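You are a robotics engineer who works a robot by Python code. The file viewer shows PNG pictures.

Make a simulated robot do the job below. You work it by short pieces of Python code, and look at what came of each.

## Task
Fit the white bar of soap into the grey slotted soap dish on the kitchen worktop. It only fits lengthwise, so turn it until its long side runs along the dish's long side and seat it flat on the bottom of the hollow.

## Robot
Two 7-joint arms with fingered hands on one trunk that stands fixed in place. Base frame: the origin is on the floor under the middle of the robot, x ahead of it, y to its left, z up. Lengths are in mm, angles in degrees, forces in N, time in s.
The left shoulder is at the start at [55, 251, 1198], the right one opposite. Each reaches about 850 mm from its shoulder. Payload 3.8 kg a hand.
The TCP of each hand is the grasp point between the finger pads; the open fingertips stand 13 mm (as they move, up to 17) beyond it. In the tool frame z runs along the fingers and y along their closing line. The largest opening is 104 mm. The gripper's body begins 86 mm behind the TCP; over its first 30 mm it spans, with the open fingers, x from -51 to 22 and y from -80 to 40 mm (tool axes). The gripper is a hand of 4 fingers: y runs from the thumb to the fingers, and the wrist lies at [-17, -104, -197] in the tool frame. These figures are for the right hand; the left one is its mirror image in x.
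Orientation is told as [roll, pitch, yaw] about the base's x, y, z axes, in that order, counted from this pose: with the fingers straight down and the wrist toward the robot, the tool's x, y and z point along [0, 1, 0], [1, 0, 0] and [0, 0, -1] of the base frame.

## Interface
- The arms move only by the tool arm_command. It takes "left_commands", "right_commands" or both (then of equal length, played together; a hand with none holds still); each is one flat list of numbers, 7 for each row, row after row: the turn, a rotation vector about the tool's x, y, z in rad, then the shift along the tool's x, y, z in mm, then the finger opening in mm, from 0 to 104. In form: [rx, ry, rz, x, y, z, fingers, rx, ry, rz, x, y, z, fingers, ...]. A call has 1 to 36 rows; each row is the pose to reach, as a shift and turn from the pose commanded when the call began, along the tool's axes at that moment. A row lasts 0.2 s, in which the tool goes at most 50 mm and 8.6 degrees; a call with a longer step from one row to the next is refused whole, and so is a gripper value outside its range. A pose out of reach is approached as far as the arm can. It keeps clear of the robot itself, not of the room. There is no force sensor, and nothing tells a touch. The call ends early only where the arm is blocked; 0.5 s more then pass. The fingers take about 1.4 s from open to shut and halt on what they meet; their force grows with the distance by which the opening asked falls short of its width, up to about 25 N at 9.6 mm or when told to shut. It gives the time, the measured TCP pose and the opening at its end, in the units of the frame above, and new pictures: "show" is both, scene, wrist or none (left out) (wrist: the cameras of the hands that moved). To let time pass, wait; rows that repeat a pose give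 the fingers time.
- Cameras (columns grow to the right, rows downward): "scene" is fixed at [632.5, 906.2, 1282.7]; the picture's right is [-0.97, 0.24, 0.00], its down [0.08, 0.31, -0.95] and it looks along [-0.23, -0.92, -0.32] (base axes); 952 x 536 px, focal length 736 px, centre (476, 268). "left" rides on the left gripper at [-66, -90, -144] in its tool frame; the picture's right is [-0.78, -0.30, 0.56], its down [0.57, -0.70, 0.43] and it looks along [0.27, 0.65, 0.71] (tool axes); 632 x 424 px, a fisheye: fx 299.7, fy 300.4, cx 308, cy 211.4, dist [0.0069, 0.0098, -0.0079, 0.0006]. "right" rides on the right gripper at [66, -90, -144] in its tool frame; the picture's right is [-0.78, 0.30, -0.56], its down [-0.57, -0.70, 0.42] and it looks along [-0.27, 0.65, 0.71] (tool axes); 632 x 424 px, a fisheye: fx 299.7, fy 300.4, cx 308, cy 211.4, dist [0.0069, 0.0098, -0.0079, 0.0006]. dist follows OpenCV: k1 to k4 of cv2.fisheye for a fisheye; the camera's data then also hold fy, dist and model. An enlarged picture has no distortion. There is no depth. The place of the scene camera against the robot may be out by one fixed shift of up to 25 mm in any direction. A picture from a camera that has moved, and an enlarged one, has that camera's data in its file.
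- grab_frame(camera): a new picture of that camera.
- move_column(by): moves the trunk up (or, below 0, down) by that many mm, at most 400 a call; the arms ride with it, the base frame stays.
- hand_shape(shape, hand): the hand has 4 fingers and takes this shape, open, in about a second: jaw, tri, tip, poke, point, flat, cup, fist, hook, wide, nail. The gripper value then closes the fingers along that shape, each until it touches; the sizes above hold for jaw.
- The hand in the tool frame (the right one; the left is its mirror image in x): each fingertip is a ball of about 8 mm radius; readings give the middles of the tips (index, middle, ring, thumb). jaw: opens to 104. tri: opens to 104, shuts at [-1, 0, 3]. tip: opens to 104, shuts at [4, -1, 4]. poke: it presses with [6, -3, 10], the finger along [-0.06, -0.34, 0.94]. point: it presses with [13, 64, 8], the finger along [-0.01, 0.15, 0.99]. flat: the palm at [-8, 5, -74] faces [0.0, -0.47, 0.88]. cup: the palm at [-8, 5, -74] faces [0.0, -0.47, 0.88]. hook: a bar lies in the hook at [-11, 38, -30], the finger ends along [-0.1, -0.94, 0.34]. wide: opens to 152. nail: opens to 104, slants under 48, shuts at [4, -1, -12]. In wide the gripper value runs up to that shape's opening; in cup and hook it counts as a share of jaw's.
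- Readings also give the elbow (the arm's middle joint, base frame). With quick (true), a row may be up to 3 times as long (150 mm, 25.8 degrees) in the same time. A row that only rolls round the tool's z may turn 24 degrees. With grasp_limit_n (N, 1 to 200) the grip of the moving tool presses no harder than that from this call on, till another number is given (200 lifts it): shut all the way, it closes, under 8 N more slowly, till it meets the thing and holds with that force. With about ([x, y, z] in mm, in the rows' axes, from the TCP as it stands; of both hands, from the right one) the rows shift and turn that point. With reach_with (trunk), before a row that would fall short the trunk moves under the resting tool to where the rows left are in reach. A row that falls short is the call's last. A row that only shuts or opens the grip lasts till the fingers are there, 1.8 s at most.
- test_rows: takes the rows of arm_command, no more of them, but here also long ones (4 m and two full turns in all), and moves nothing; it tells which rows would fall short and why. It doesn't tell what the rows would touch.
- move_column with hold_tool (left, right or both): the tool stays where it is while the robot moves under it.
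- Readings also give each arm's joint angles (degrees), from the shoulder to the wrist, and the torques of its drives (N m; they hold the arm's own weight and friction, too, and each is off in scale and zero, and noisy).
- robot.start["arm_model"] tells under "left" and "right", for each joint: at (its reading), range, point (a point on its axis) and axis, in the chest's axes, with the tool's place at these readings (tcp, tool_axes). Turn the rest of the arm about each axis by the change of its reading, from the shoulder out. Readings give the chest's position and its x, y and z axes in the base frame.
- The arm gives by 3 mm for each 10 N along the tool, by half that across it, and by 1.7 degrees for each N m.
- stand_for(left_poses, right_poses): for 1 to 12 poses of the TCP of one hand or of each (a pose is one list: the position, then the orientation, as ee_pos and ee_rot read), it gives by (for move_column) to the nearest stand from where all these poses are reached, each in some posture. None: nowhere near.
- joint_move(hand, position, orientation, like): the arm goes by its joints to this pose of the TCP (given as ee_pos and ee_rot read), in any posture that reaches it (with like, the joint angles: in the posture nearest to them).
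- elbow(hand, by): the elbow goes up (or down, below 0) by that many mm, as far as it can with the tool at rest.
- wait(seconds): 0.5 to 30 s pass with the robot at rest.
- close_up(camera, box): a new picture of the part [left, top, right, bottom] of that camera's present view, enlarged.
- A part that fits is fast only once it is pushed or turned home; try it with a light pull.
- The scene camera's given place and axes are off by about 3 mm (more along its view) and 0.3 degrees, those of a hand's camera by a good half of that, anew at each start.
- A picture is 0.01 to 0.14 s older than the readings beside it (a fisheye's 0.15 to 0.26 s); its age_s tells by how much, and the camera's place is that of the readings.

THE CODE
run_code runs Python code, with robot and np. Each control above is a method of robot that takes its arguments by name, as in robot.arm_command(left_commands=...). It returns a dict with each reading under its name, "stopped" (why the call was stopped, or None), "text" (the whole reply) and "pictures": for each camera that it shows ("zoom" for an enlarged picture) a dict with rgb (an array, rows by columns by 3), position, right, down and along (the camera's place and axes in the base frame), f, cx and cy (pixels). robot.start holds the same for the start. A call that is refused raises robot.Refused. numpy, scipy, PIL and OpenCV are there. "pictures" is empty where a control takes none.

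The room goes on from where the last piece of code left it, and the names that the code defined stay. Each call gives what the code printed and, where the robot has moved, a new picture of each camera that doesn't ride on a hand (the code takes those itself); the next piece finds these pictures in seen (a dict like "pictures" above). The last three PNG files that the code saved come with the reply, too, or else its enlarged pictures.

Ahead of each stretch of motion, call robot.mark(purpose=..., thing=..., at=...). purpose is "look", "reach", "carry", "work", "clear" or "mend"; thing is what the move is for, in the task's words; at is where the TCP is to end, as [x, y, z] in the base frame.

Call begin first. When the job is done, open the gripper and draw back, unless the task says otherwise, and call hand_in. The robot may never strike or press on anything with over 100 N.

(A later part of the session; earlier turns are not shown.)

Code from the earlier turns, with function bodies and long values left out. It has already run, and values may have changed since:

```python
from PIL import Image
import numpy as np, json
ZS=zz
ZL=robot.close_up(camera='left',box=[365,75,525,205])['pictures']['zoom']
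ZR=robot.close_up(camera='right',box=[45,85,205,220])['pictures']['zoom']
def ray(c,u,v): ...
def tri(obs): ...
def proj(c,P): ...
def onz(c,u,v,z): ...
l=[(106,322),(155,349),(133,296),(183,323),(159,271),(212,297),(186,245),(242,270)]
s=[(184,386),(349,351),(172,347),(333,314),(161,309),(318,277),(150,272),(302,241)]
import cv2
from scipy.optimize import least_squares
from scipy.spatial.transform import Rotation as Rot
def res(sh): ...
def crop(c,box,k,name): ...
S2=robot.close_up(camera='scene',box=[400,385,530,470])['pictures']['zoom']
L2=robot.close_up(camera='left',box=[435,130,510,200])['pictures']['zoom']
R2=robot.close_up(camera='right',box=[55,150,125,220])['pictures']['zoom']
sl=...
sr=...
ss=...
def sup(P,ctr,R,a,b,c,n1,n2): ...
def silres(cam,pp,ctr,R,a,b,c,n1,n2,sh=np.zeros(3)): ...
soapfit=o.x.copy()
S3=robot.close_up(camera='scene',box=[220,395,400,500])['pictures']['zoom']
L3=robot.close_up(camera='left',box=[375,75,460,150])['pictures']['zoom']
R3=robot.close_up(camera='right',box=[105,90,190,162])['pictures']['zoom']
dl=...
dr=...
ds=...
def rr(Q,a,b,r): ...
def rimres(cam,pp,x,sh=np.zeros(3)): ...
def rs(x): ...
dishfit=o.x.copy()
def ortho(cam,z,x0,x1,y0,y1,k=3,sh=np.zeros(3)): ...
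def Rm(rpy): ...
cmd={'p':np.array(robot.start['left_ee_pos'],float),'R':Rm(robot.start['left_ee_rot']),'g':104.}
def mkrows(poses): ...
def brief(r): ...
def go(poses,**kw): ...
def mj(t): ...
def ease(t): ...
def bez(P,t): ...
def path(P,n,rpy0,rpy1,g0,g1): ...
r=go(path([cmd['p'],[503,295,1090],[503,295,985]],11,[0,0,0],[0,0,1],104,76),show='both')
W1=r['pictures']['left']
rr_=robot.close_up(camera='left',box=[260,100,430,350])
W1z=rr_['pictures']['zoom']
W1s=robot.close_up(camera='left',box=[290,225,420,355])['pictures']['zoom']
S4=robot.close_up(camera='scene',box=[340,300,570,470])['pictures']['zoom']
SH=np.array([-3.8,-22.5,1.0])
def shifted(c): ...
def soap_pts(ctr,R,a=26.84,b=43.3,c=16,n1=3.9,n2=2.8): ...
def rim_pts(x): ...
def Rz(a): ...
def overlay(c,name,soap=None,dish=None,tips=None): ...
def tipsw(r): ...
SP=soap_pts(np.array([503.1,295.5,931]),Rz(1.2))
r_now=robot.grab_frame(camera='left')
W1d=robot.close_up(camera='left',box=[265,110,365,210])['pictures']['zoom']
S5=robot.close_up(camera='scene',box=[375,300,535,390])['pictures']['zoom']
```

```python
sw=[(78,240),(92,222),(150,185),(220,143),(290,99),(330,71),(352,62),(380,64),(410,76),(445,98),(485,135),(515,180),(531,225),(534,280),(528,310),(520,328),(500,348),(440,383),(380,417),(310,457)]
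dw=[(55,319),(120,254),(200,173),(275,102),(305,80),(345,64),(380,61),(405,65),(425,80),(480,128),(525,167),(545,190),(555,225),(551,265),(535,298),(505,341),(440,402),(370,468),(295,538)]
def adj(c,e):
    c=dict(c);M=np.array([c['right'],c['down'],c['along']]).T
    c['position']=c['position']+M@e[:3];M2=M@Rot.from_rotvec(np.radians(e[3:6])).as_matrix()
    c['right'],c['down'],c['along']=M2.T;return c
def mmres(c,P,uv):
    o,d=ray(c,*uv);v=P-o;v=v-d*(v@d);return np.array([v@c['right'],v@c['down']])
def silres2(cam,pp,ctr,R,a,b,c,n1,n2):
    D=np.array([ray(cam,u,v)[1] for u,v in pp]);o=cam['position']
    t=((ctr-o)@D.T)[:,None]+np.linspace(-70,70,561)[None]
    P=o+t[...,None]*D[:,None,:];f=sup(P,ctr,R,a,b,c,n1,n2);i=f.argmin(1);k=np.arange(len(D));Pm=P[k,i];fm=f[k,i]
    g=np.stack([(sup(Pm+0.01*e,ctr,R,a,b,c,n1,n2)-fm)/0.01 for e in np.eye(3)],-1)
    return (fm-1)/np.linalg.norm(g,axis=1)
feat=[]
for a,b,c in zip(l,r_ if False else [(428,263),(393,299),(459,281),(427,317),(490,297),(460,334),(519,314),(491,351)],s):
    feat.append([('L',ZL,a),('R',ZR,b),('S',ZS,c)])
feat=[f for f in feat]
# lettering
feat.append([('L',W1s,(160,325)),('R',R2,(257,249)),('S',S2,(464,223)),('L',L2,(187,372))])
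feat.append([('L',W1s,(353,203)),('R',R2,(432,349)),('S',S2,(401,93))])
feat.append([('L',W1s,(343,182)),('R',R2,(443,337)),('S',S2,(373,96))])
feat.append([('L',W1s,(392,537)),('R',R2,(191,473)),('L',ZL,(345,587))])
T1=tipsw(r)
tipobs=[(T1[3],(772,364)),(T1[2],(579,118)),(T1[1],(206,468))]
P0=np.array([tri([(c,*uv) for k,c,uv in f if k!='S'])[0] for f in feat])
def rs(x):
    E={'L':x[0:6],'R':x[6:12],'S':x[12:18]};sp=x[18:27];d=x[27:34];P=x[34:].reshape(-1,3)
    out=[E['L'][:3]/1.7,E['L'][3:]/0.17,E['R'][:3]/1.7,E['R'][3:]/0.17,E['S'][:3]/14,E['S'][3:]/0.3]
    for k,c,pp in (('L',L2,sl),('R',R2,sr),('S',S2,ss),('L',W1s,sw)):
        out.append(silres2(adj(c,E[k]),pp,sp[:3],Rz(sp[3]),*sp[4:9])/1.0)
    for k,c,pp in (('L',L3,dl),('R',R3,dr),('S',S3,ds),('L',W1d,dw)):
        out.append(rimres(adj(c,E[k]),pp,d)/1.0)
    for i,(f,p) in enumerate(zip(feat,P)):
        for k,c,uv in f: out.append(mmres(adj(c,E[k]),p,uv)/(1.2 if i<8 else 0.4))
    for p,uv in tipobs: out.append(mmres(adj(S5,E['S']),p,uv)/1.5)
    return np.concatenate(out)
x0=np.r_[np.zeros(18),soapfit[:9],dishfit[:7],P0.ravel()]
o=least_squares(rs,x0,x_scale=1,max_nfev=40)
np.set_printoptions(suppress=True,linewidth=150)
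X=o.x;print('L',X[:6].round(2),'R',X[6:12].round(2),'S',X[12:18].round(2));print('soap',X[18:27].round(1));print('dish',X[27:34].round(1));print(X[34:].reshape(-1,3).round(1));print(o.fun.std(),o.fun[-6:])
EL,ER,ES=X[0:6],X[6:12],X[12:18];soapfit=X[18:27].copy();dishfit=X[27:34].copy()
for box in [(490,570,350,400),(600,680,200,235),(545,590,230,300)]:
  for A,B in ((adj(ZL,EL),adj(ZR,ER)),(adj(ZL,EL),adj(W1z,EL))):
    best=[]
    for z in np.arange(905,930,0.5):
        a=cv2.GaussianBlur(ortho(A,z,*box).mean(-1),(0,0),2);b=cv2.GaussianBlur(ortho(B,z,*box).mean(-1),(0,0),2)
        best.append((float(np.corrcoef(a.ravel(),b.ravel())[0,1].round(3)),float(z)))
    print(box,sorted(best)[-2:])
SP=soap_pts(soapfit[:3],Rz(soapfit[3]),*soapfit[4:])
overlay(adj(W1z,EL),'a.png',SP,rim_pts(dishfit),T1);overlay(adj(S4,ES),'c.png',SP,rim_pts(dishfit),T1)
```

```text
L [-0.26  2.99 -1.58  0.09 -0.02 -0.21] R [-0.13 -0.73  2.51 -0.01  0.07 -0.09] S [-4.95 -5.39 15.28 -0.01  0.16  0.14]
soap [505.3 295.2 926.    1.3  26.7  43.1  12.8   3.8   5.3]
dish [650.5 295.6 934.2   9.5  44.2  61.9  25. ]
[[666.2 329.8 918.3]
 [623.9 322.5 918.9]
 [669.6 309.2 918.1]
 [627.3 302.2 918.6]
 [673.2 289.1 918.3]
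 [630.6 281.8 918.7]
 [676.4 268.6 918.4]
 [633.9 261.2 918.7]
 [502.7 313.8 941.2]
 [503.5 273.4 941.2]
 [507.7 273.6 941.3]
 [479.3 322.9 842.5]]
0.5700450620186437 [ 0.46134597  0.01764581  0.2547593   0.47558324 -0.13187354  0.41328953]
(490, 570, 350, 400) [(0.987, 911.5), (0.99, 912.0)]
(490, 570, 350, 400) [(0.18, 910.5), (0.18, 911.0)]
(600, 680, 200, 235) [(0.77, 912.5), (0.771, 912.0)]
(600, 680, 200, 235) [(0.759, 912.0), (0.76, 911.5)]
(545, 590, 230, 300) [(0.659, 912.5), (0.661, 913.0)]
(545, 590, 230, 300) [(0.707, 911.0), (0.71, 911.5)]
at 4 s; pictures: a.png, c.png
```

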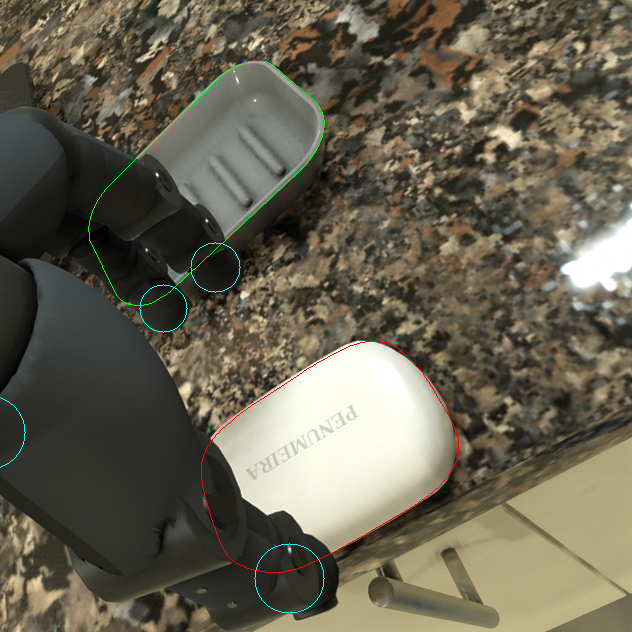

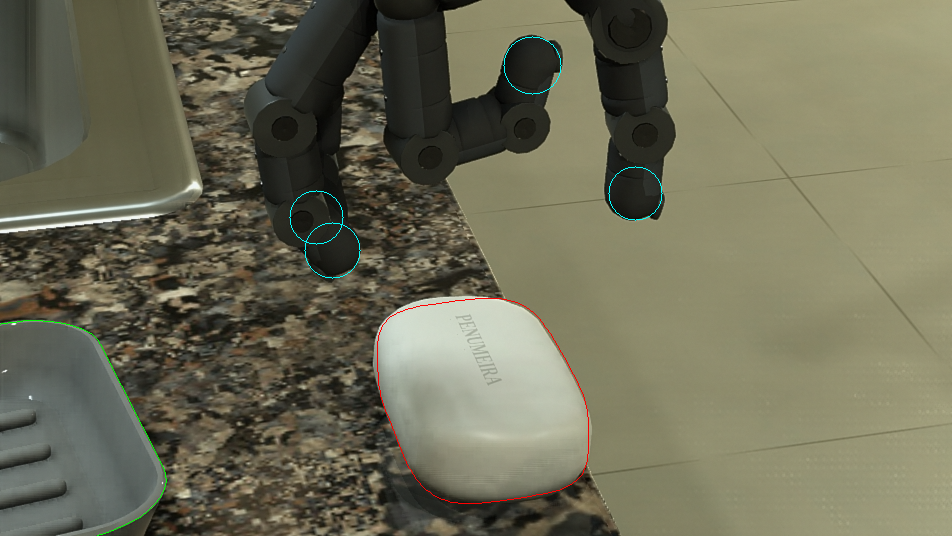

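```python
def gam(c,g=0.5):
    c=dict(c);c['rgb']=(255*(c['rgb']/255.)**g).astype(np.uint8);return c
W1t=robot.close_up(camera='left',box=[260,170,335,245])['pictures']['zoom']
W1u=robot.close_up(camera='left',box=[305,295,380,370])['pictures']['zoom']
overlay(gam(W1t),'a.png',None,None,T1);overlay(gam(W1u),'b.png',None,None,T1)
print(proj(W1t,T1),proj(W1u,T1))
```

```text
[[ 388.14794299  343.14492481]
 [ 203.65517438  486.35439727]
 [-414.90402421  946.06094312]
 [ 651.14616743 1455.11577822]] [[  39.78737228 -588.29485491]
 [-120.41520488 -463.94024343]
 [-657.53532336  -64.7583463 ]
 [ 268.15943076  377.27467814]]
at 4 s; pictures: a.png, b.png
```

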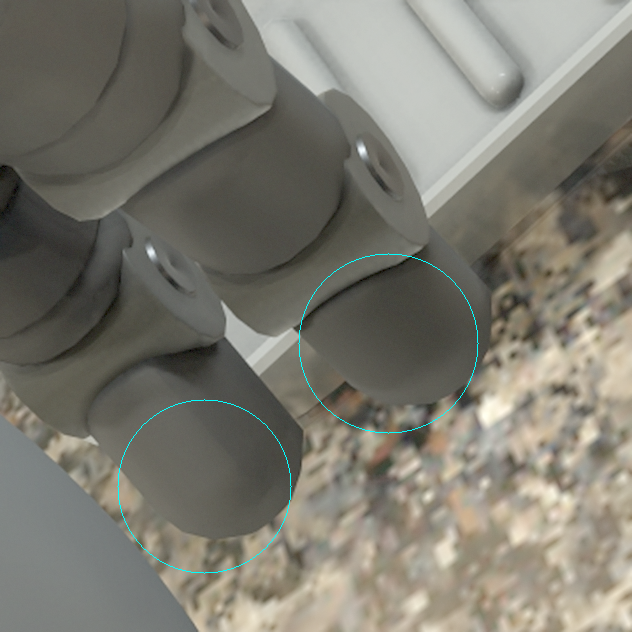

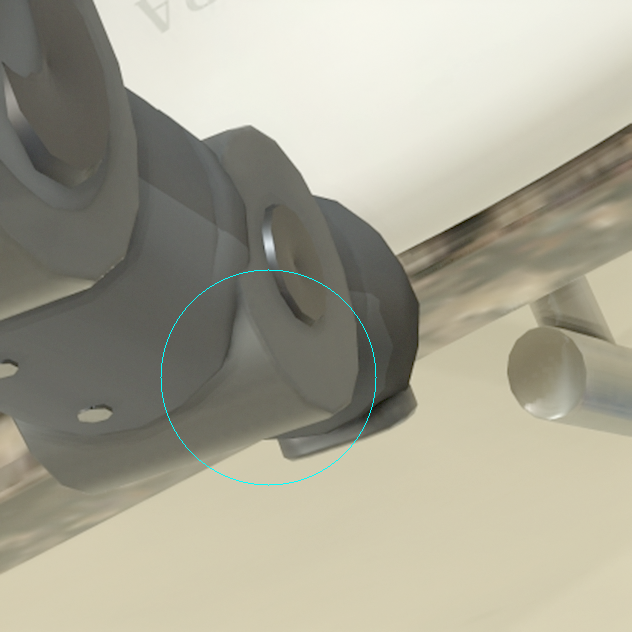

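```python
robot.mark(purpose='reach',thing='white bar of soap',at=[505,295.5,936])
r=go(path([cmd['p'],[505,295.7,965],[505,295.7,935.5]],5,[0,0,1],[0,0,1.2],76,72),show='both')
T=tipsw(r);print(T.round(1))
S6=robot.close_up(camera='scene',box=[370,340,570,470])['pictures']['zoom']
W2=robot.close_up(camera='left',box=[240,170,420,350])['pictures']['zoom']
overlay(adj(S6,ES),'a.png',SP,None,T);overlay(gam(adj(W2,EL),0.7),'b.png',SP,None,T)
```

```text
stopped None
time 5.5
left_ee_pos [503.7, 292.3, 936.9]
left_ee_rot [0.1, 0.2, 1.1]
left_gripper_width 73.5
left_shape tri
left_fingertips [[-11.0, 43.8, 3.7], [11.2, 44.3, 4.1], [30.3, -7.3, -54.1], [0.2, -45.2, 2.3]]
left_joint angles [-51.2, 124.8, 35.3, 122.3, 48.1, -46.8, 86.5]
left_joint torques [12.9, 2.54, 6.01, -0.28, -0.86, 0.1, 0.15]
left_elbow [232.8, 505.3, 1287.0]
chest position [39.0, 1.4, 1200.7]
[[547.7 282.1 933. ]
 [547.8 304.4 932.7]
 [496.  322.4 991.1]
 [458.5 291.6 934.8]]
at 6 s; pictures: scene, a.png, b.png
```

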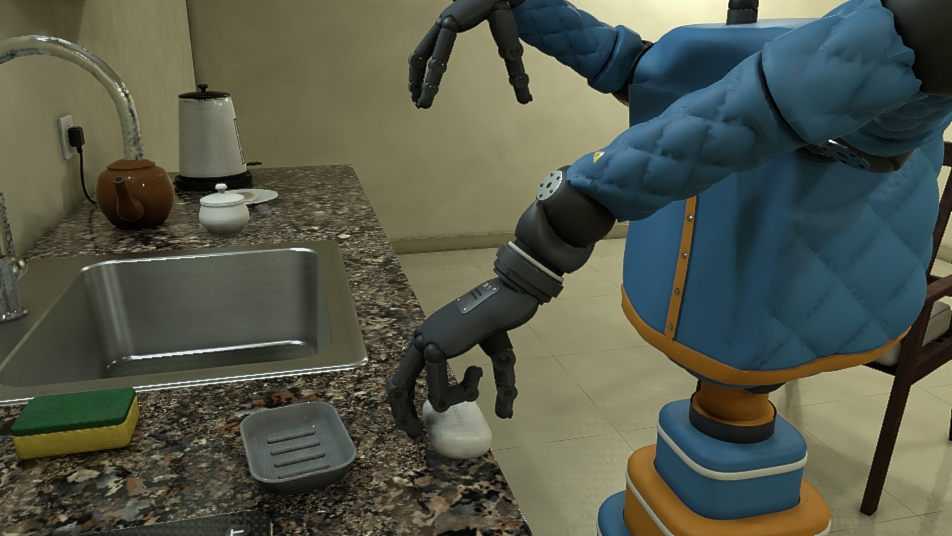

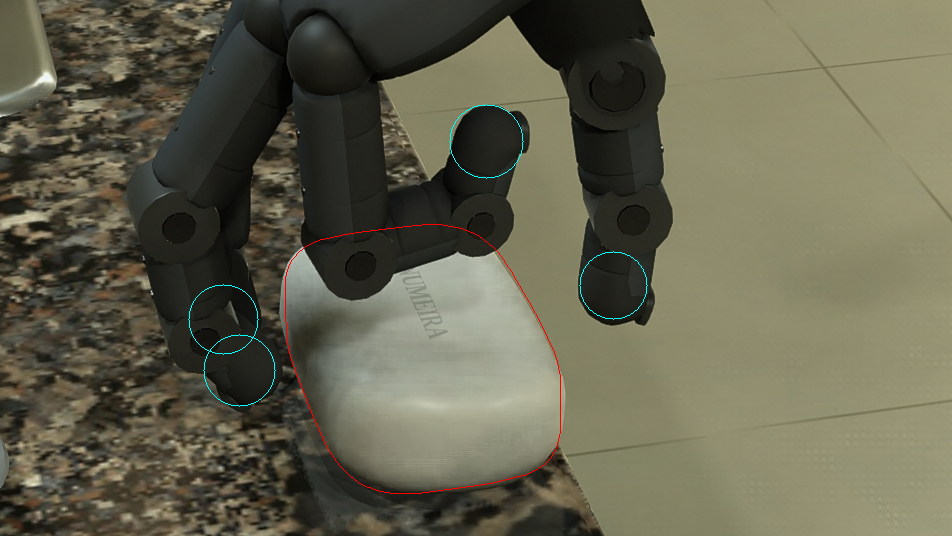

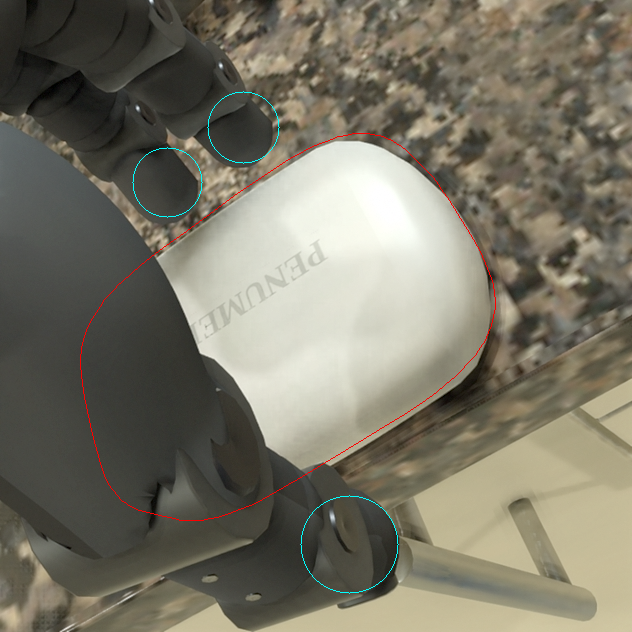

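```python
r=go([([505.3,296.5,935.0],[0,0,1.2],0)],grasp_limit_n=12,show='both')
T=tipsw(r);print(T.round(1));rg=r
S7=robot.close_up(camera='scene',box=[370,340,570,470])['pictures']['zoom']
W3=robot.close_up(camera='left',box=[240,170,420,350])['pictures']['zoom']
overlay(adj(S7,ES),'a.png',SP,None,T);overlay(gam(adj(W3,EL),0.7),'b.png',SP,None,T)
```

```text
stopped None
time 7.0
left_ee_pos [503.0, 294.9, 935.9]
left_ee_rot [0.1, 0.2, 1.1]
left_gripper_width 49.9
left_shape tri
left_fingertips [[-9.6, 32.1, 4.5], [10.4, 31.7, 3.7], [29.6, -6.7, -54.3], [0.2, -34.7, 3.2]]
left_joint angles [-51.2, 124.7, 35.2, 122.1, 48.1, -46.6, 86.3]
left_joint torques [12.6, 2.79, 5.35, -1.06, -0.68, 0.05, 0.02]
left_elbow [232.8, 505.3, 1287.0]
chest position [38.8, 1.3, 1200.8]
[[535.3 285.9 931.3]
 [534.5 305.9 932.1]
 [495.9 324.3 990.3]
 [468.3 294.4 932.8]]
at 7 s; pictures: scene, a.png, b.png
```

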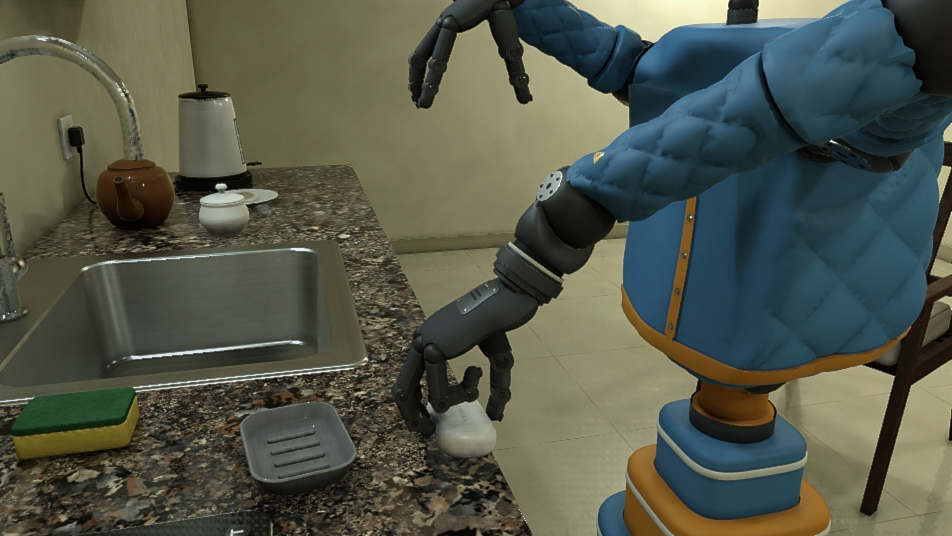

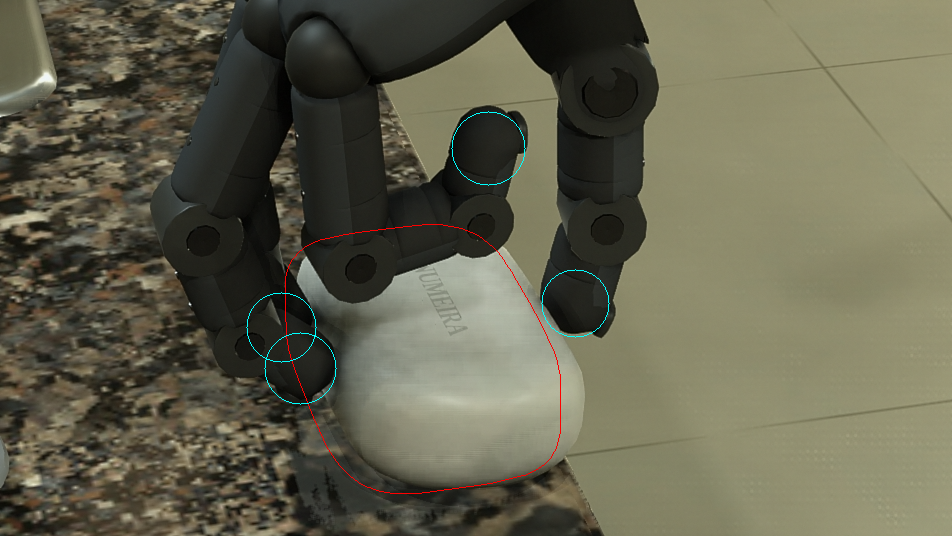

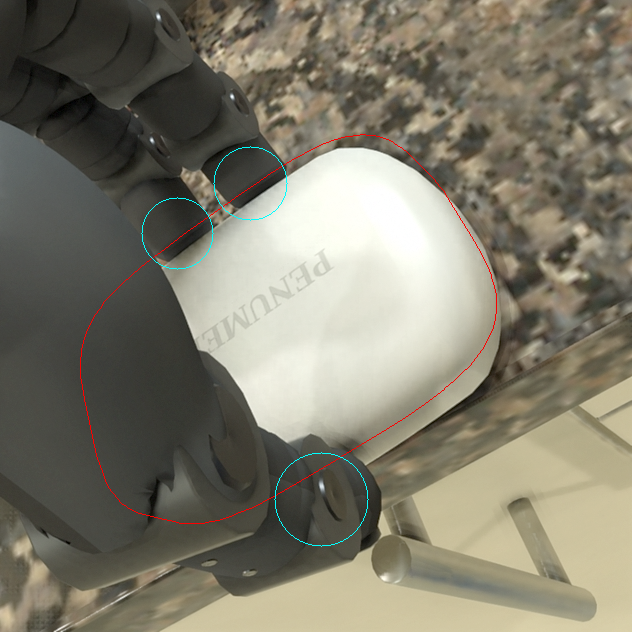

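```python
robot.mark(purpose='carry',thing='white bar of soap',at=[653,296,943])
r=go(path([cmd['p'],[505.3,296.5,1010],[653,296,1020],[653,296,972]],13,[0,0,1.2],[0,0,8.5],0,0),show='both')
T=tipsw(r);print(T.round(1));rh=r
S8=robot.close_up(camera='scene',box=[200,330,420,500])['pictures']['zoom']
W4=robot.close_up(camera='left',box=[240,170,420,350])['pictures']['zoom']
overlay(adj(S8,ES),'a.png',None,rim_pts(dishfit),T);overlay(gam(adj(W4,EL),0.8),'b.png',None,rim_pts(dishfit),T)
```

```text
stopped None
time 10.1
left_ee_pos [652.8, 293.7, 973.9]
left_ee_rot [-0.2, 0.3, 8.6]
left_gripper_width 0.0
left_shape tri
left_fingertips [[-7.5, 5.7, 3.6], [11.7, 1.5, 3.0], [29.3, -7.1, -60.8], [0.1, -5.3, 2.9]]
left_joint angles [-57.5, 144.0, 41.1, 86.9, 77.2, -40.1, 69.0]
left_joint torques [17.04, 1.06, 5.4, -3.2, -0.71, 0.32, 0.17]
left_elbow [306.1, 425.4, 1303.0]
chest position [38.4, 0.6, 1200.8]
[[ 659.5  287.1  970.3]
 [ 652.5  305.5  970.9]
 [ 641.7  321.9 1034.6]
 [ 647.5  293.   971. ]]
at 10 s; pictures: scene, a.png, b.png
```

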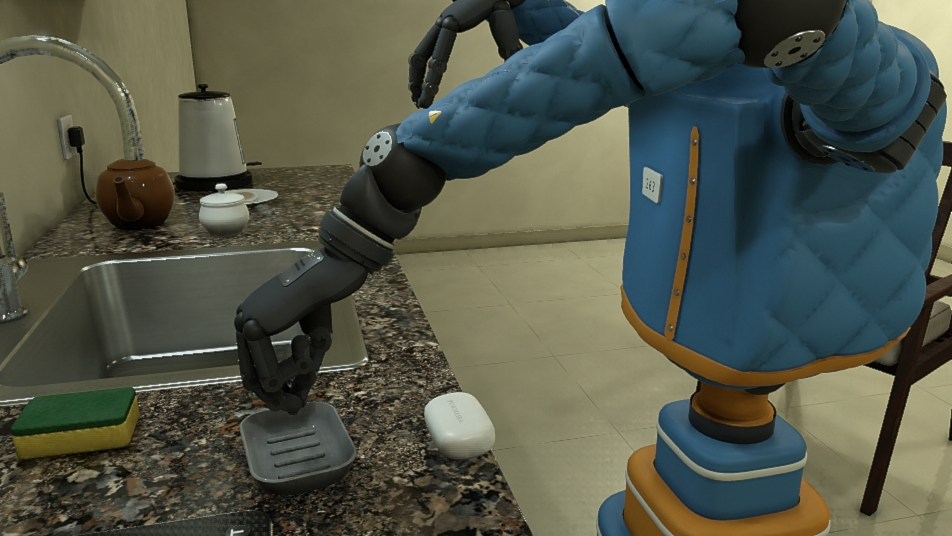

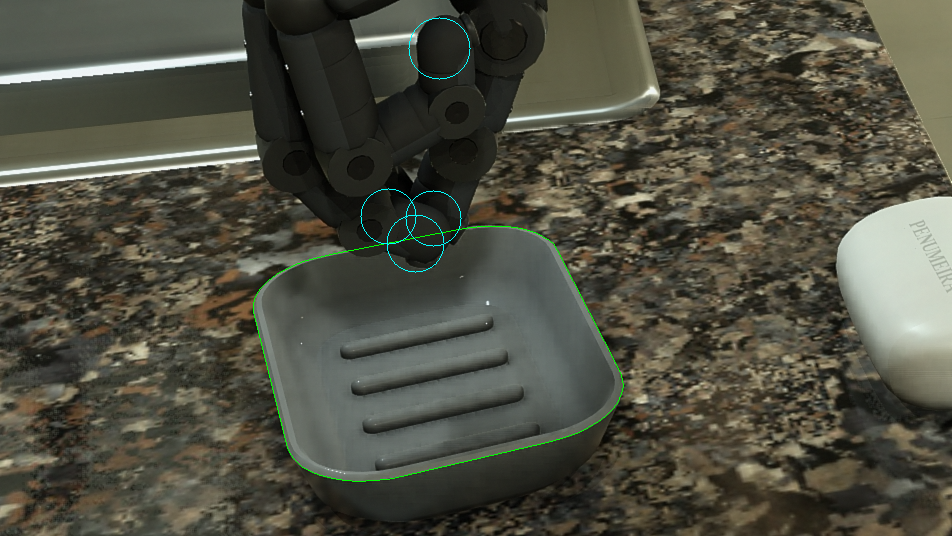

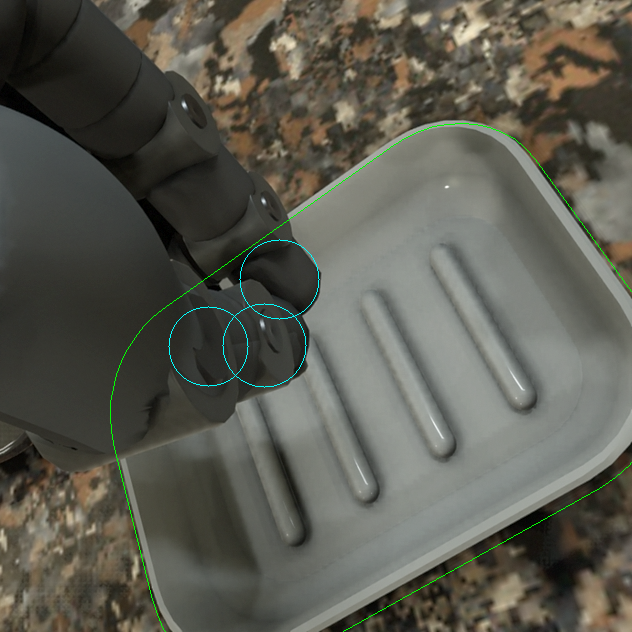

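```python
S9=robot.close_up(camera='scene',box=[400,385,530,470])['pictures']['zoom']
R9=robot.close_up(camera='right',box=[55,150,125,220])['pictures']['zoom']
L9=robot.grab_frame(camera='left')['pictures']['left']
for n,z in (('a',S9),('b',R9),('c',L9)): Image.fromarray(z['rgb']).save(n+'.png')
```

```text
at 10 s; pictures: a.png, b.png, c.png
```

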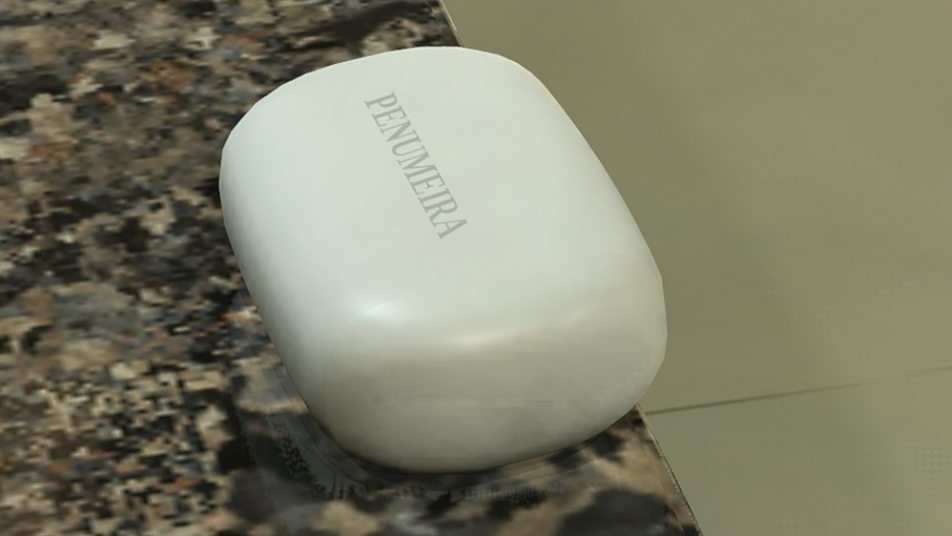

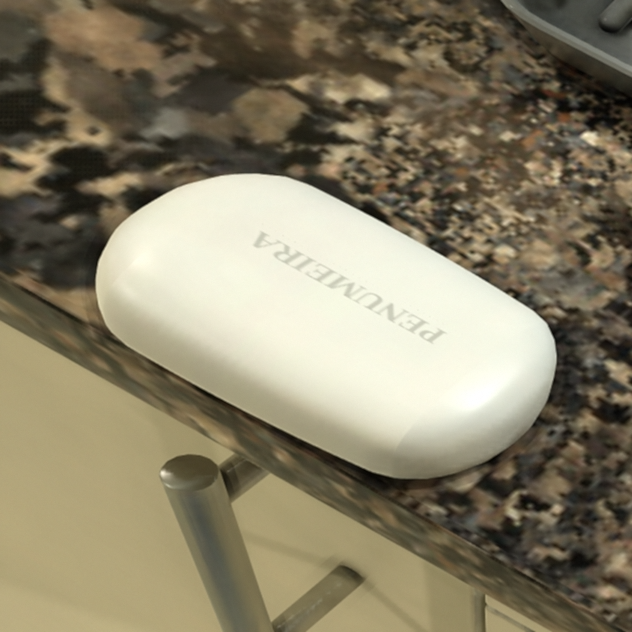

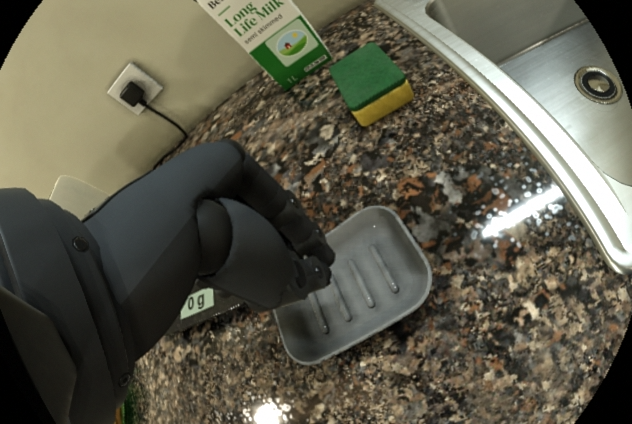

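```python
ss9=[(219,185),(222,155),(232,130),(256,101),(300,77),(350,60),(400,50),(445,46),(485,51),(515,62),(540,82),(580,135),(620,200),(650,250),(662,280),(667,330),(663,360),(645,395),(615,424),(575,446),(520,462),(470,471),(420,473),(380,467),(345,450),(318,420),(285,368),(255,310),(232,250)]
sr9=[(95,285),(101,255),(120,227),(155,199),(200,179),(245,173),(290,179),(350,206),(420,244),(480,278),(525,305),(548,328),(556,360),(549,395),(527,428),(490,458),(450,474),(410,479),(375,472),(320,445),(260,414),(200,383),(135,350),(108,326)]
def shp(Q,s):
    a,b,c,n,m,k=s
    return ((np.abs(Q[...,0]/a)**n+np.abs(Q[...,2]/c)**n)**(m/n)+np.abs(Q[...,1]/b)**m)**(1/m)
def shp2(Q,s):
    a,b,c,n1,n2,k=s
    return ((np.abs(Q[...,0]/a)**n1+np.abs(Q[...,1]/b)**n1)**(n2/n1)+np.abs(Q[...,2]/c)**n2)**(1/n2)
def sil3(cam,pp,pose,s,F):
    ctr=pose[:3];R=Rot.from_euler('xyz',pose[3:6],degrees=True).as_matrix()
    D=np.array([ray(cam,u,v)[1] for u,v in pp]);o=cam['position']
    t=((ctr-o)@D.T)[:,None]+np.linspace(-60,60,601)[None]
    Q=(o+t[...,None]*D[:,None,:]-ctr)@R;f=F(Q,s);i=f.argmin(1);k=np.arange(len(D));Qm=Q[k,i];fm=f[k,i]
    g=np.stack([(F(Qm+0.01*e,s)-fm)/0.01 for e in np.eye(3)],-1)
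    return (fm-1)/np.linalg.norm(g,axis=1)
let0=[[('L',W1s,(160,325)),('R',R2,(257,249)),('S',S2,(464,223))],[('L',W1s,(353,203)),('R',R2,(432,349)),('S',S2,(401,93))],[('L',W1s,(343,182)),('R',R2,(443,337)),('S',S2,(373,96))]]
let9=[[('R',R9,(254,247)),('S',S9,(466,222))],[('R',R9,(434,345)),('S',S9,(393,93))],[('R',R9,(446,333)),('S',S9,(365,102))]]
E={'L':EL,'R':ER,'S':ES}
for F in (shp,shp2):
    def rs(x):
        s=x[:6];p0=x[6:12];p9=x[12:18];Lt=x[18:27].reshape(3,3);out=[[s[5]]]
        for k,c,pp in (('L',L2,sl),('R',R2,sr),('S',S2,ss),('L',W1s,sw)): out.append(sil3(adj(c,E[k]),pp,p0,s,F))
        for k,c,pp in (('R',R9,sr9),('S',S9,ss9)): out.append(sil3(adj(c,E[k]),pp,p9,s,F))
        for pose,lets in ((p0,let0),(p9,let9)):
            R=Rot.from_euler('xyz',pose[3:6],degrees=True).as_matrix()
            for q,f in zip(Lt,lets):
                for k,c,uv in f: out.append(mmres(adj(c,E[k]),pose[:3]+R@q,uv)*2)
        out.append((F(Lt,s)-1)*20)
        return np.concatenate(out)
    o=least_squares(rs,np.r_[27,43,14.5,3,3.5,0,505,295,926.5,0,0,1,502,295,926.5,0,8,3,-2,19,14.5,-2,-22,14.5,2,-22,14.5],max_nfev=60)
    print(F.__name__,o.fun.std().round(2),o.x[:6].round(1),'\n',o.x[6:12].round(1),'\n',o.x[12:18].round(1),'\n',o.x[18:].round(1))
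    if F is shp: fitA=o.x.copy()
    else: fitB=o.x.copy()
```

```text
shp 0.57 [27.6 42.8 16.   2.7  4.   0. ] 
 [505.3 295.2 926.   -0.2  -3.7   0.5] 
 [502.6 295.  926.   -0.2   6.6   2.9] 
 [ -1.4  18.6  15.4  -1.1 -21.8  15.2   3.2 -21.6  15.1]
shp2 0.63 [26.9 43.2 15.4  3.7  3.7 -0. ] 
 [505.2 295.2 926.    0.1  -2.9   1.2] 
 [502.6 295.  926.    0.    7.1   3.8] 
 [ -1.2  18.6  15.3  -1.5 -21.7  15.1   2.9 -21.5  15.1]
at 10 s; pictures: none, as the robot has not moved
```

```python
robot.mark(purpose='mend',thing='white bar of soap',at=[506,297,928])
P=[cmd['p'],[560,296,1000],[506,297,1015],[506,297,975],[506,297,928]]
ps=path(P,13,[0,0,8.5],[0,2.5,3],0,74)
ps=[(p,rp,min(74,12*(i+1))) for i,(p,rp,g) in enumerate(ps)]
for p,rp,g in ps: print(p.round(0),rp.round(1),g)
```

```text
[650. 296. 973.] [0.  0.  8.4] 12
[642. 296. 975.] [0.  0.1 8.2] 24
[629. 296. 979.] [0.  0.3 7.8] 36
[611. 296. 984.] [0.  0.5 7.3] 48
[590. 296. 990.] [0.  0.8 6.7] 60
[567. 296. 994.] [0.  1.1 6.1] 72
[543. 297. 996.] [0.  1.4 5.4] 74
[521. 297. 989.] [0.  1.7 4.8] 74
[510. 297. 971.] [0.  2.  4.2] 74
[507. 297. 953.] [0.  2.2 3.7] 74
[506. 297. 940.] [0.  2.4 3.3] 74
[506. 297. 931.] [0.  2.5 3.1] 74
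[506. 297. 928.] [0.  2.5 3. ] 74
at 10 s; pictures: none, as the robot has not moved
```

```python
r=go(ps,show='both')
T=tipsw(r);print(T.round(1))
def soap_pts2(pose,s):
    a,b,c,n,m=s[:5]
    th,ph=np.meshgrid(np.linspace(-np.pi,np.pi,120),np.linspace(-np.pi/2,np.pi/2,61))
    f=lambda v,n:np.sign(v)*np.abs(v)**(2/n)
    Q=np.stack([a*f(np.cos(ph),m)*f(np.cos(th),n),b*f(np.sin(ph),m),c*f(np.cos(ph),m)*f(np.sin(th),n)],-1).reshape(-1,3)
    return Q@Rot.from_euler('xyz',pose[3:6],degrees=True).as_matrix().T+pose[:3]
SP=soap_pts2(fitA[12:18],fitA[:6])
S10=robot.close_up(camera='scene',box=[370,340,570,470])['pictures']['zoom']
W5=robot.close_up(camera='left',box=[240,170,420,350])['pictures']['zoom']
overlay(gam(adj(S10,ES),0.7),'a.png',SP,None,T);overlay(gam(adj(W5,EL),0.7),'b.png',SP,None,T)
```

```text
stopped None
time 13.2
left_ee_pos [502.5, 295.5, 929.3]
left_ee_rot [-0.1, 2.3, 3.1]
left_gripper_width 71.9
left_shape tri
left_fingertips [[-10.4, 45.3, 4.5], [11.1, 44.9, 4.1], [30.4, -6.9, -53.5], [-0.1, -46.0, 2.9]]
left_joint angles [-51.6, 126.7, 34.6, 120.5, 51.3, -46.4, 87.0]
left_joint torques [12.4, 2.92, 5.98, -1.37, -0.86, 0.13, 0.17]
left_elbow [239.7, 498.6, 1294.6]
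chest position [38.6, 1.8, 1200.6]
[[548.1 287.5 923. ]
 [546.5 309.  923.4]
 [496.1 325.7 983. ]
 [456.5 292.9 928.2]]
at 13 s; pictures: scene, a.png, b.png
```

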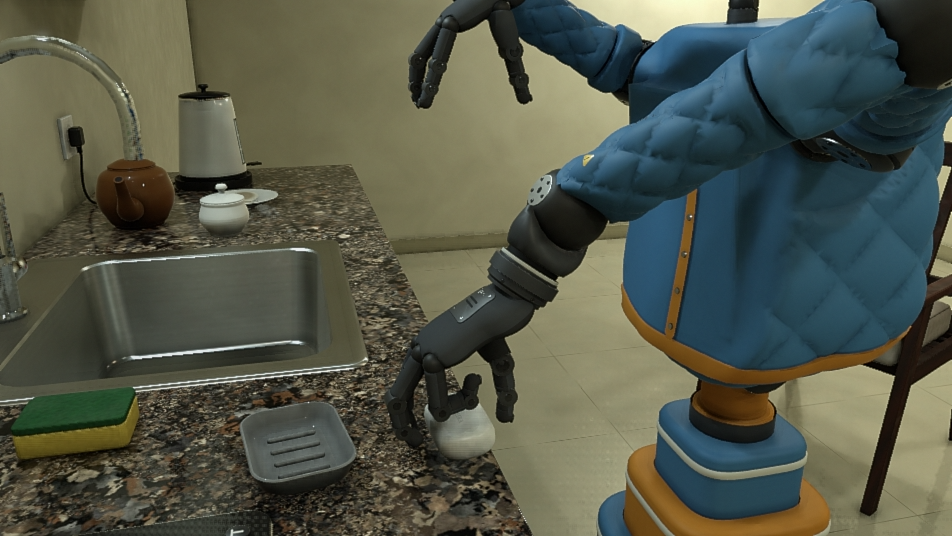

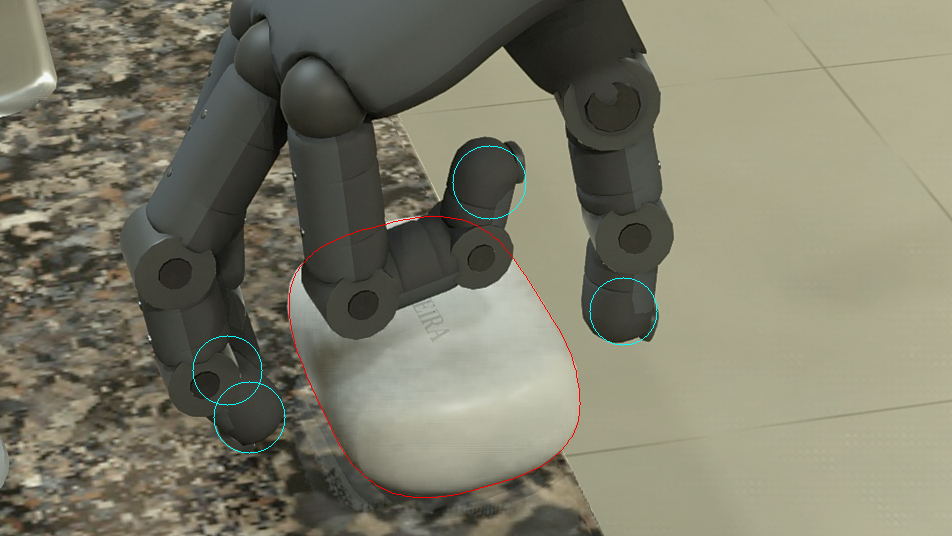

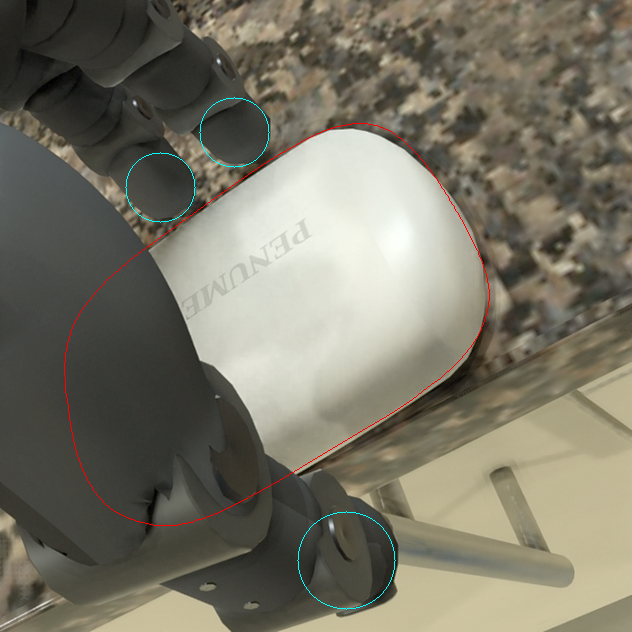

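```python
r=go([([506,297,926.8],[0,2.5,3],0)],grasp_limit_n=12,show='both')
T=tipsw(r);print(T.round(1));rg=r
S11=robot.close_up(camera='scene',box=[370,340,570,470])['pictures']['zoom']
W6=robot.close_up(camera='left',box=[240,170,420,350])['pictures']['zoom']
overlay(gam(adj(S11,ES),0.7),'a.png',SP,None,T);overlay(gam(adj(W6,EL),0.7),'b.png',SP,None,T)
```

```text
stopped None
time 13.8
left_ee_pos [504.9, 295.3, 928.9]
left_ee_rot [-0.1, 2.3, 3.1]
left_gripper_width 60.4
left_shape tri
left_fingertips [[-9.8, 38.0, 3.7], [11.1, 38.4, 3.7], [30.4, -6.9, -53.5], [0.4, -37.6, 2.9]]
left_joint angles [-51.9, 126.9, 34.6, 120.1, 51.2, -46.2, 87.0]
left_joint torques [12.71, 2.86, 6.48, -0.94, -0.81, 0.06, 0.12]
left_elbow [241.6, 496.4, 1293.5]
chest position [38.6, 1.8, 1200.6]
[[543.2 287.6 923.7]
 [542.5 308.4 923.6]
 [498.5 325.5 982.6]
 [467.2 293.7 927.5]]
at 14 s; pictures: scene, a.png, b.png
```

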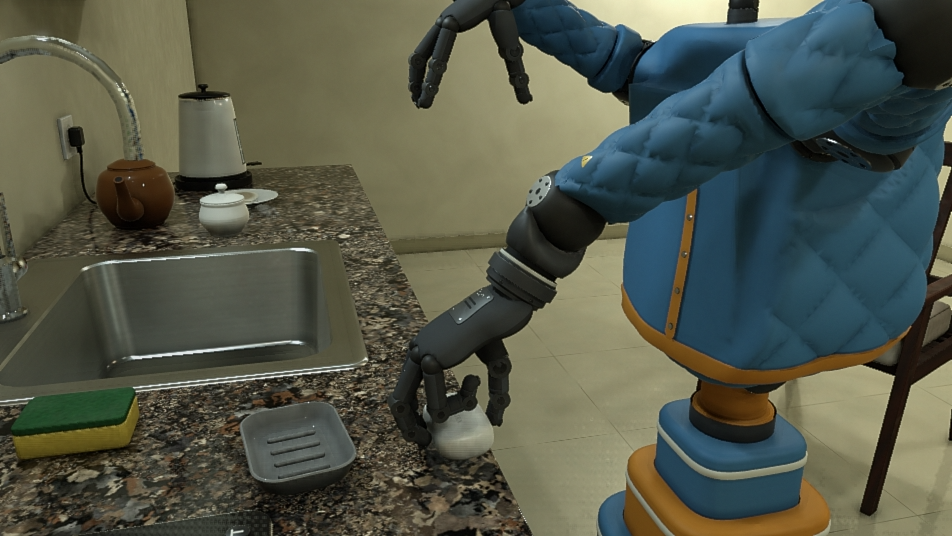

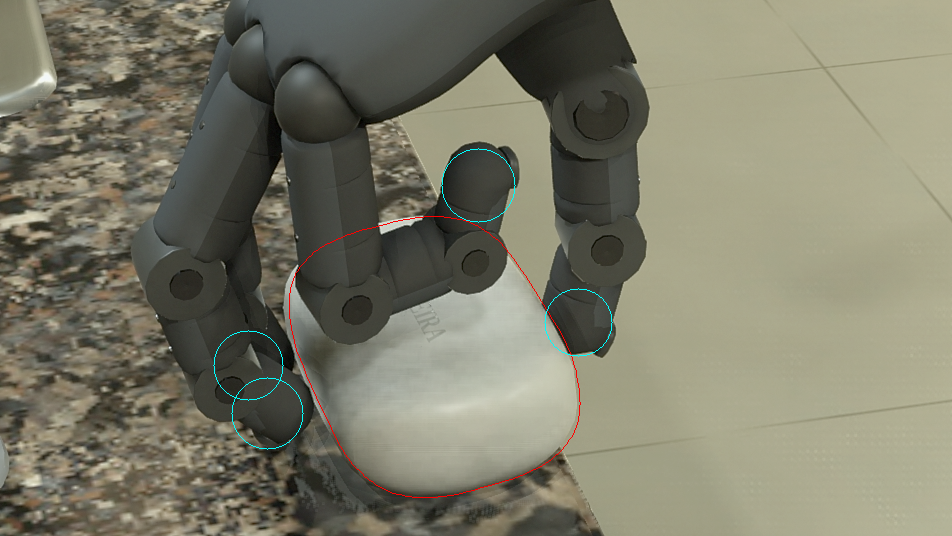

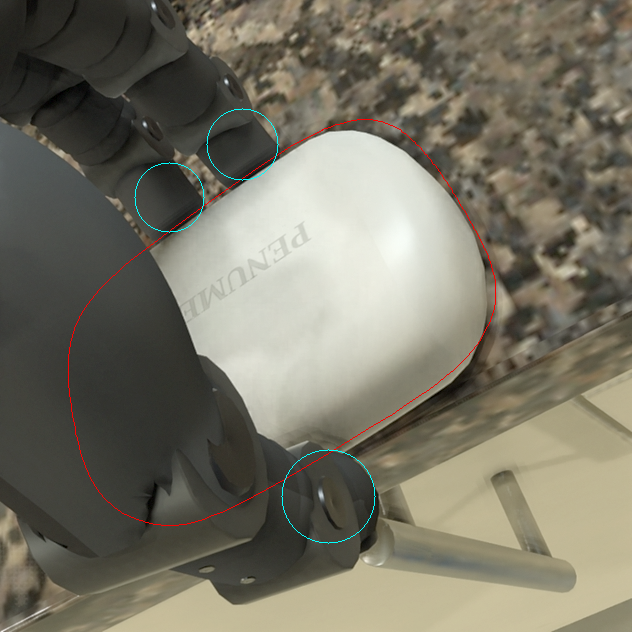

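```python
S11=robot.close_up(camera='scene',box=[370,340,570,470])['pictures']['zoom']
W6=robot.close_up(camera='left',box=[240,170,420,350])['pictures']['zoom']
print(W6['position'],W6['age_s'])
overlay(gam(adj(S11,ES),0.7),'a.png',SP,None,None);overlay(gam(adj(W6,EL),0.7),'b.png',SP,None,None)
```

```text
[ 424.3  226.3 1076.5] 0.187
at 14 s; pictures: a.png, b.png
```

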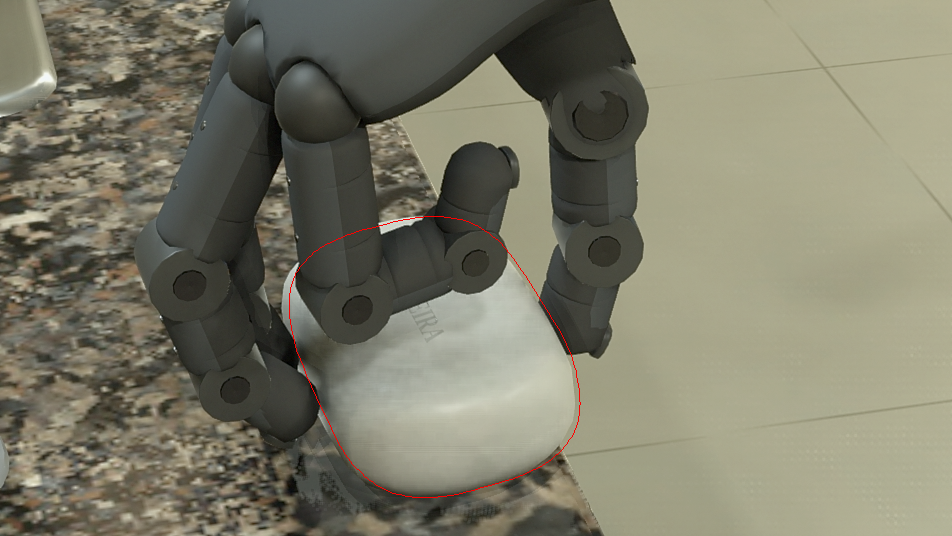

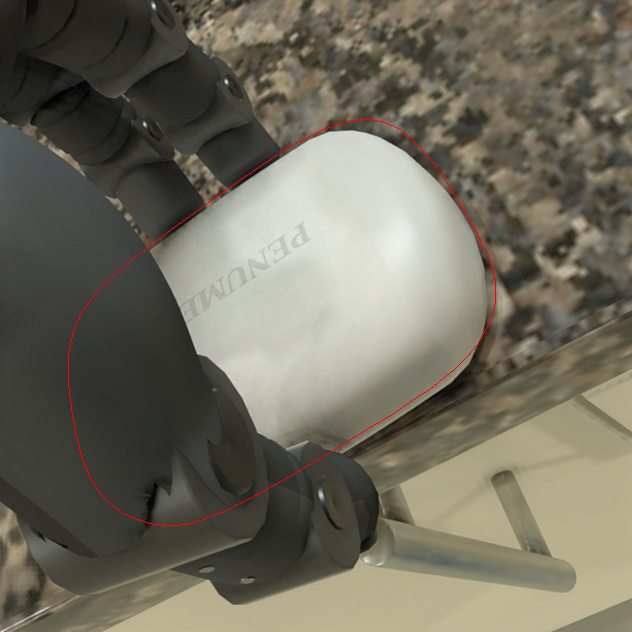

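```python
robot.mark(purpose='carry',thing='white bar of soap',at=[653,296,940])
r=go(path([cmd['p'],[506,297,940],[518,297,948]],5,[0,2.5,3],[0,2,3.5],0,0),show='both')
T=tipsw(r);print(T.round(1))
S12=robot.close_up(camera='scene',box=[370,340,570,470])['pictures']['zoom']
W7=robot.close_up(camera='left',box=[240,170,420,350])['pictures']['zoom']
overlay(gam(adj(S12,ES),0.7),'a.png',None,None,T);overlay(gam(adj(W7,EL),0.7),'b.png',None,None,T)
```

```text
stopped None
time 15.7
left_ee_pos [518.1, 295.5, 950.7]
left_ee_rot [-0.2, 2.0, 3.6]
left_gripper_width 28.3
left_shape tri
left_fingertips [[-8.7, 19.9, 2.9], [10.6, 20.4, 3.6], [29.5, -6.7, -57.6], [-0.1, -18.6, 2.2]]
left_joint angles [-48.8, 127.6, 35.5, 118.7, 56.5, -46.5, 83.7]
left_joint torques [12.29, 3.12, 5.84, -1.86, -0.89, 0.21, 0.17]
left_elbow [238.6, 494.7, 1300.6]
chest position [39.6, 1.5, 1198.6]
[[ 538.4  288.   947.1]
 [ 537.7  307.3  946.4]
 [ 511.6  324.8 1008.4]
 [ 499.5  294.2  949.2]]
at 16 s; pictures: scene, a.png, b.png
```

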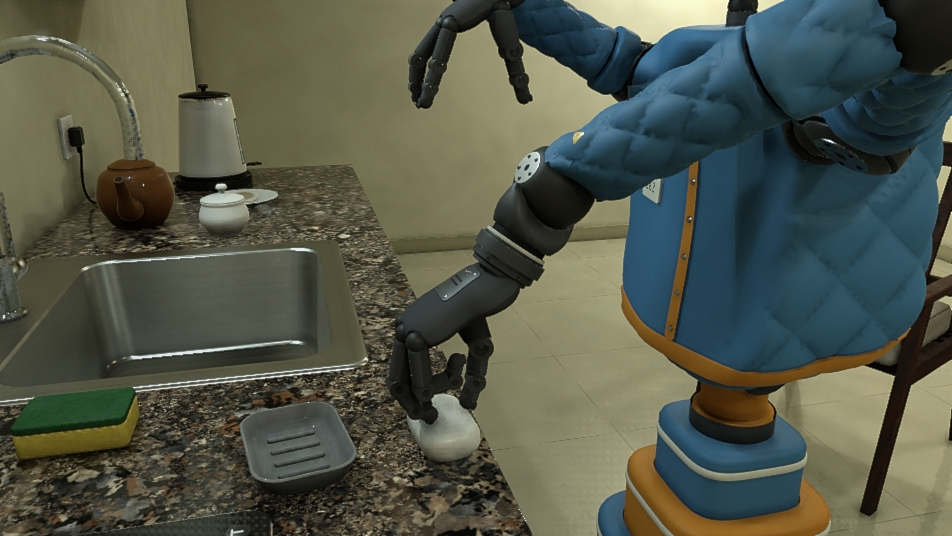

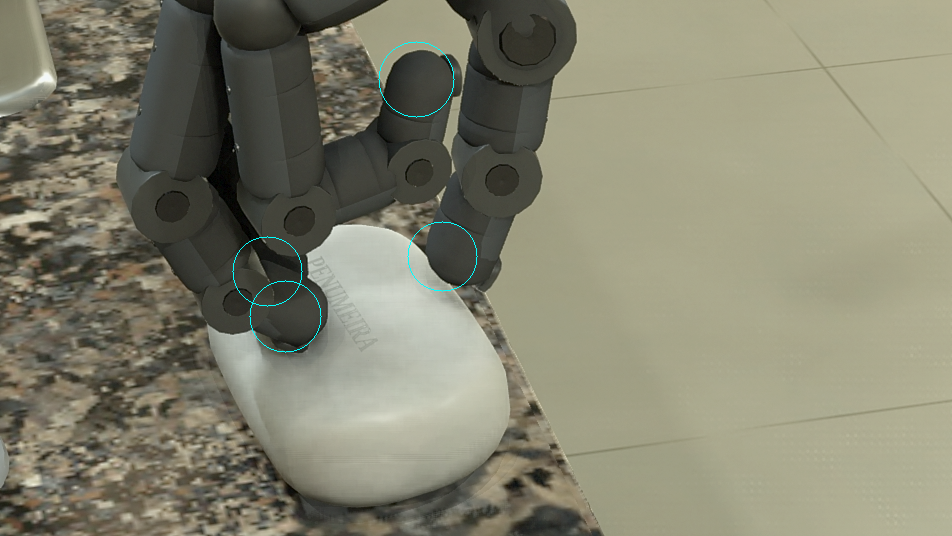

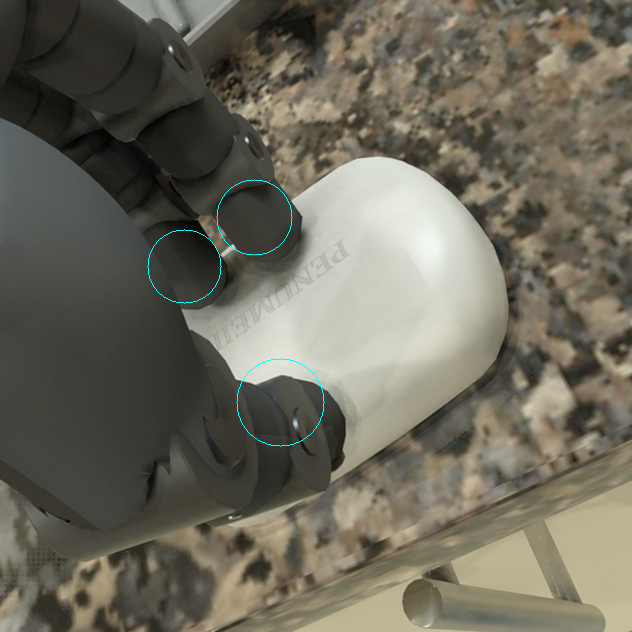

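```python
S13=robot.close_up(camera='scene',box=[385,375,515,475])['pictures']['zoom']
W8=robot.close_up(camera='left',box=[240,170,420,350])['pictures']['zoom']
R10=robot.close_up(camera='right',box=[55,140,135,220])['pictures']['zoom']
print(W8['position'])
for n,z in (('a',gam(S13,0.8)),('b',W8),('c',R10)): Image.fromarray(z['rgb']).save(n+'.png')
def ony(c,u,v,y):
    o,d=ray(c,u,v);return o+d*(y-o[1])/d[1]
print('2nd grip tips',ony(adj(S11,ES),284,407,308.4).round(1),ony(adj(S11,ES),573,322,293.7).round(1))
print('1st grip tips',ony(adj(S7,ES),303,365,305.9).round(1),ony(adj(S7,ES),576,300,294.4).round(1))
```

```text
[ 437.   223.7 1098.3]
2nd grip tips [538.6 308.4 924.4] [468.5 293.7 927.6]
1st grip tips [533.7 305.9 932.8] [468.  294.4 933.6]
at 17 s; pictures: a.png, b.png, c.png
```

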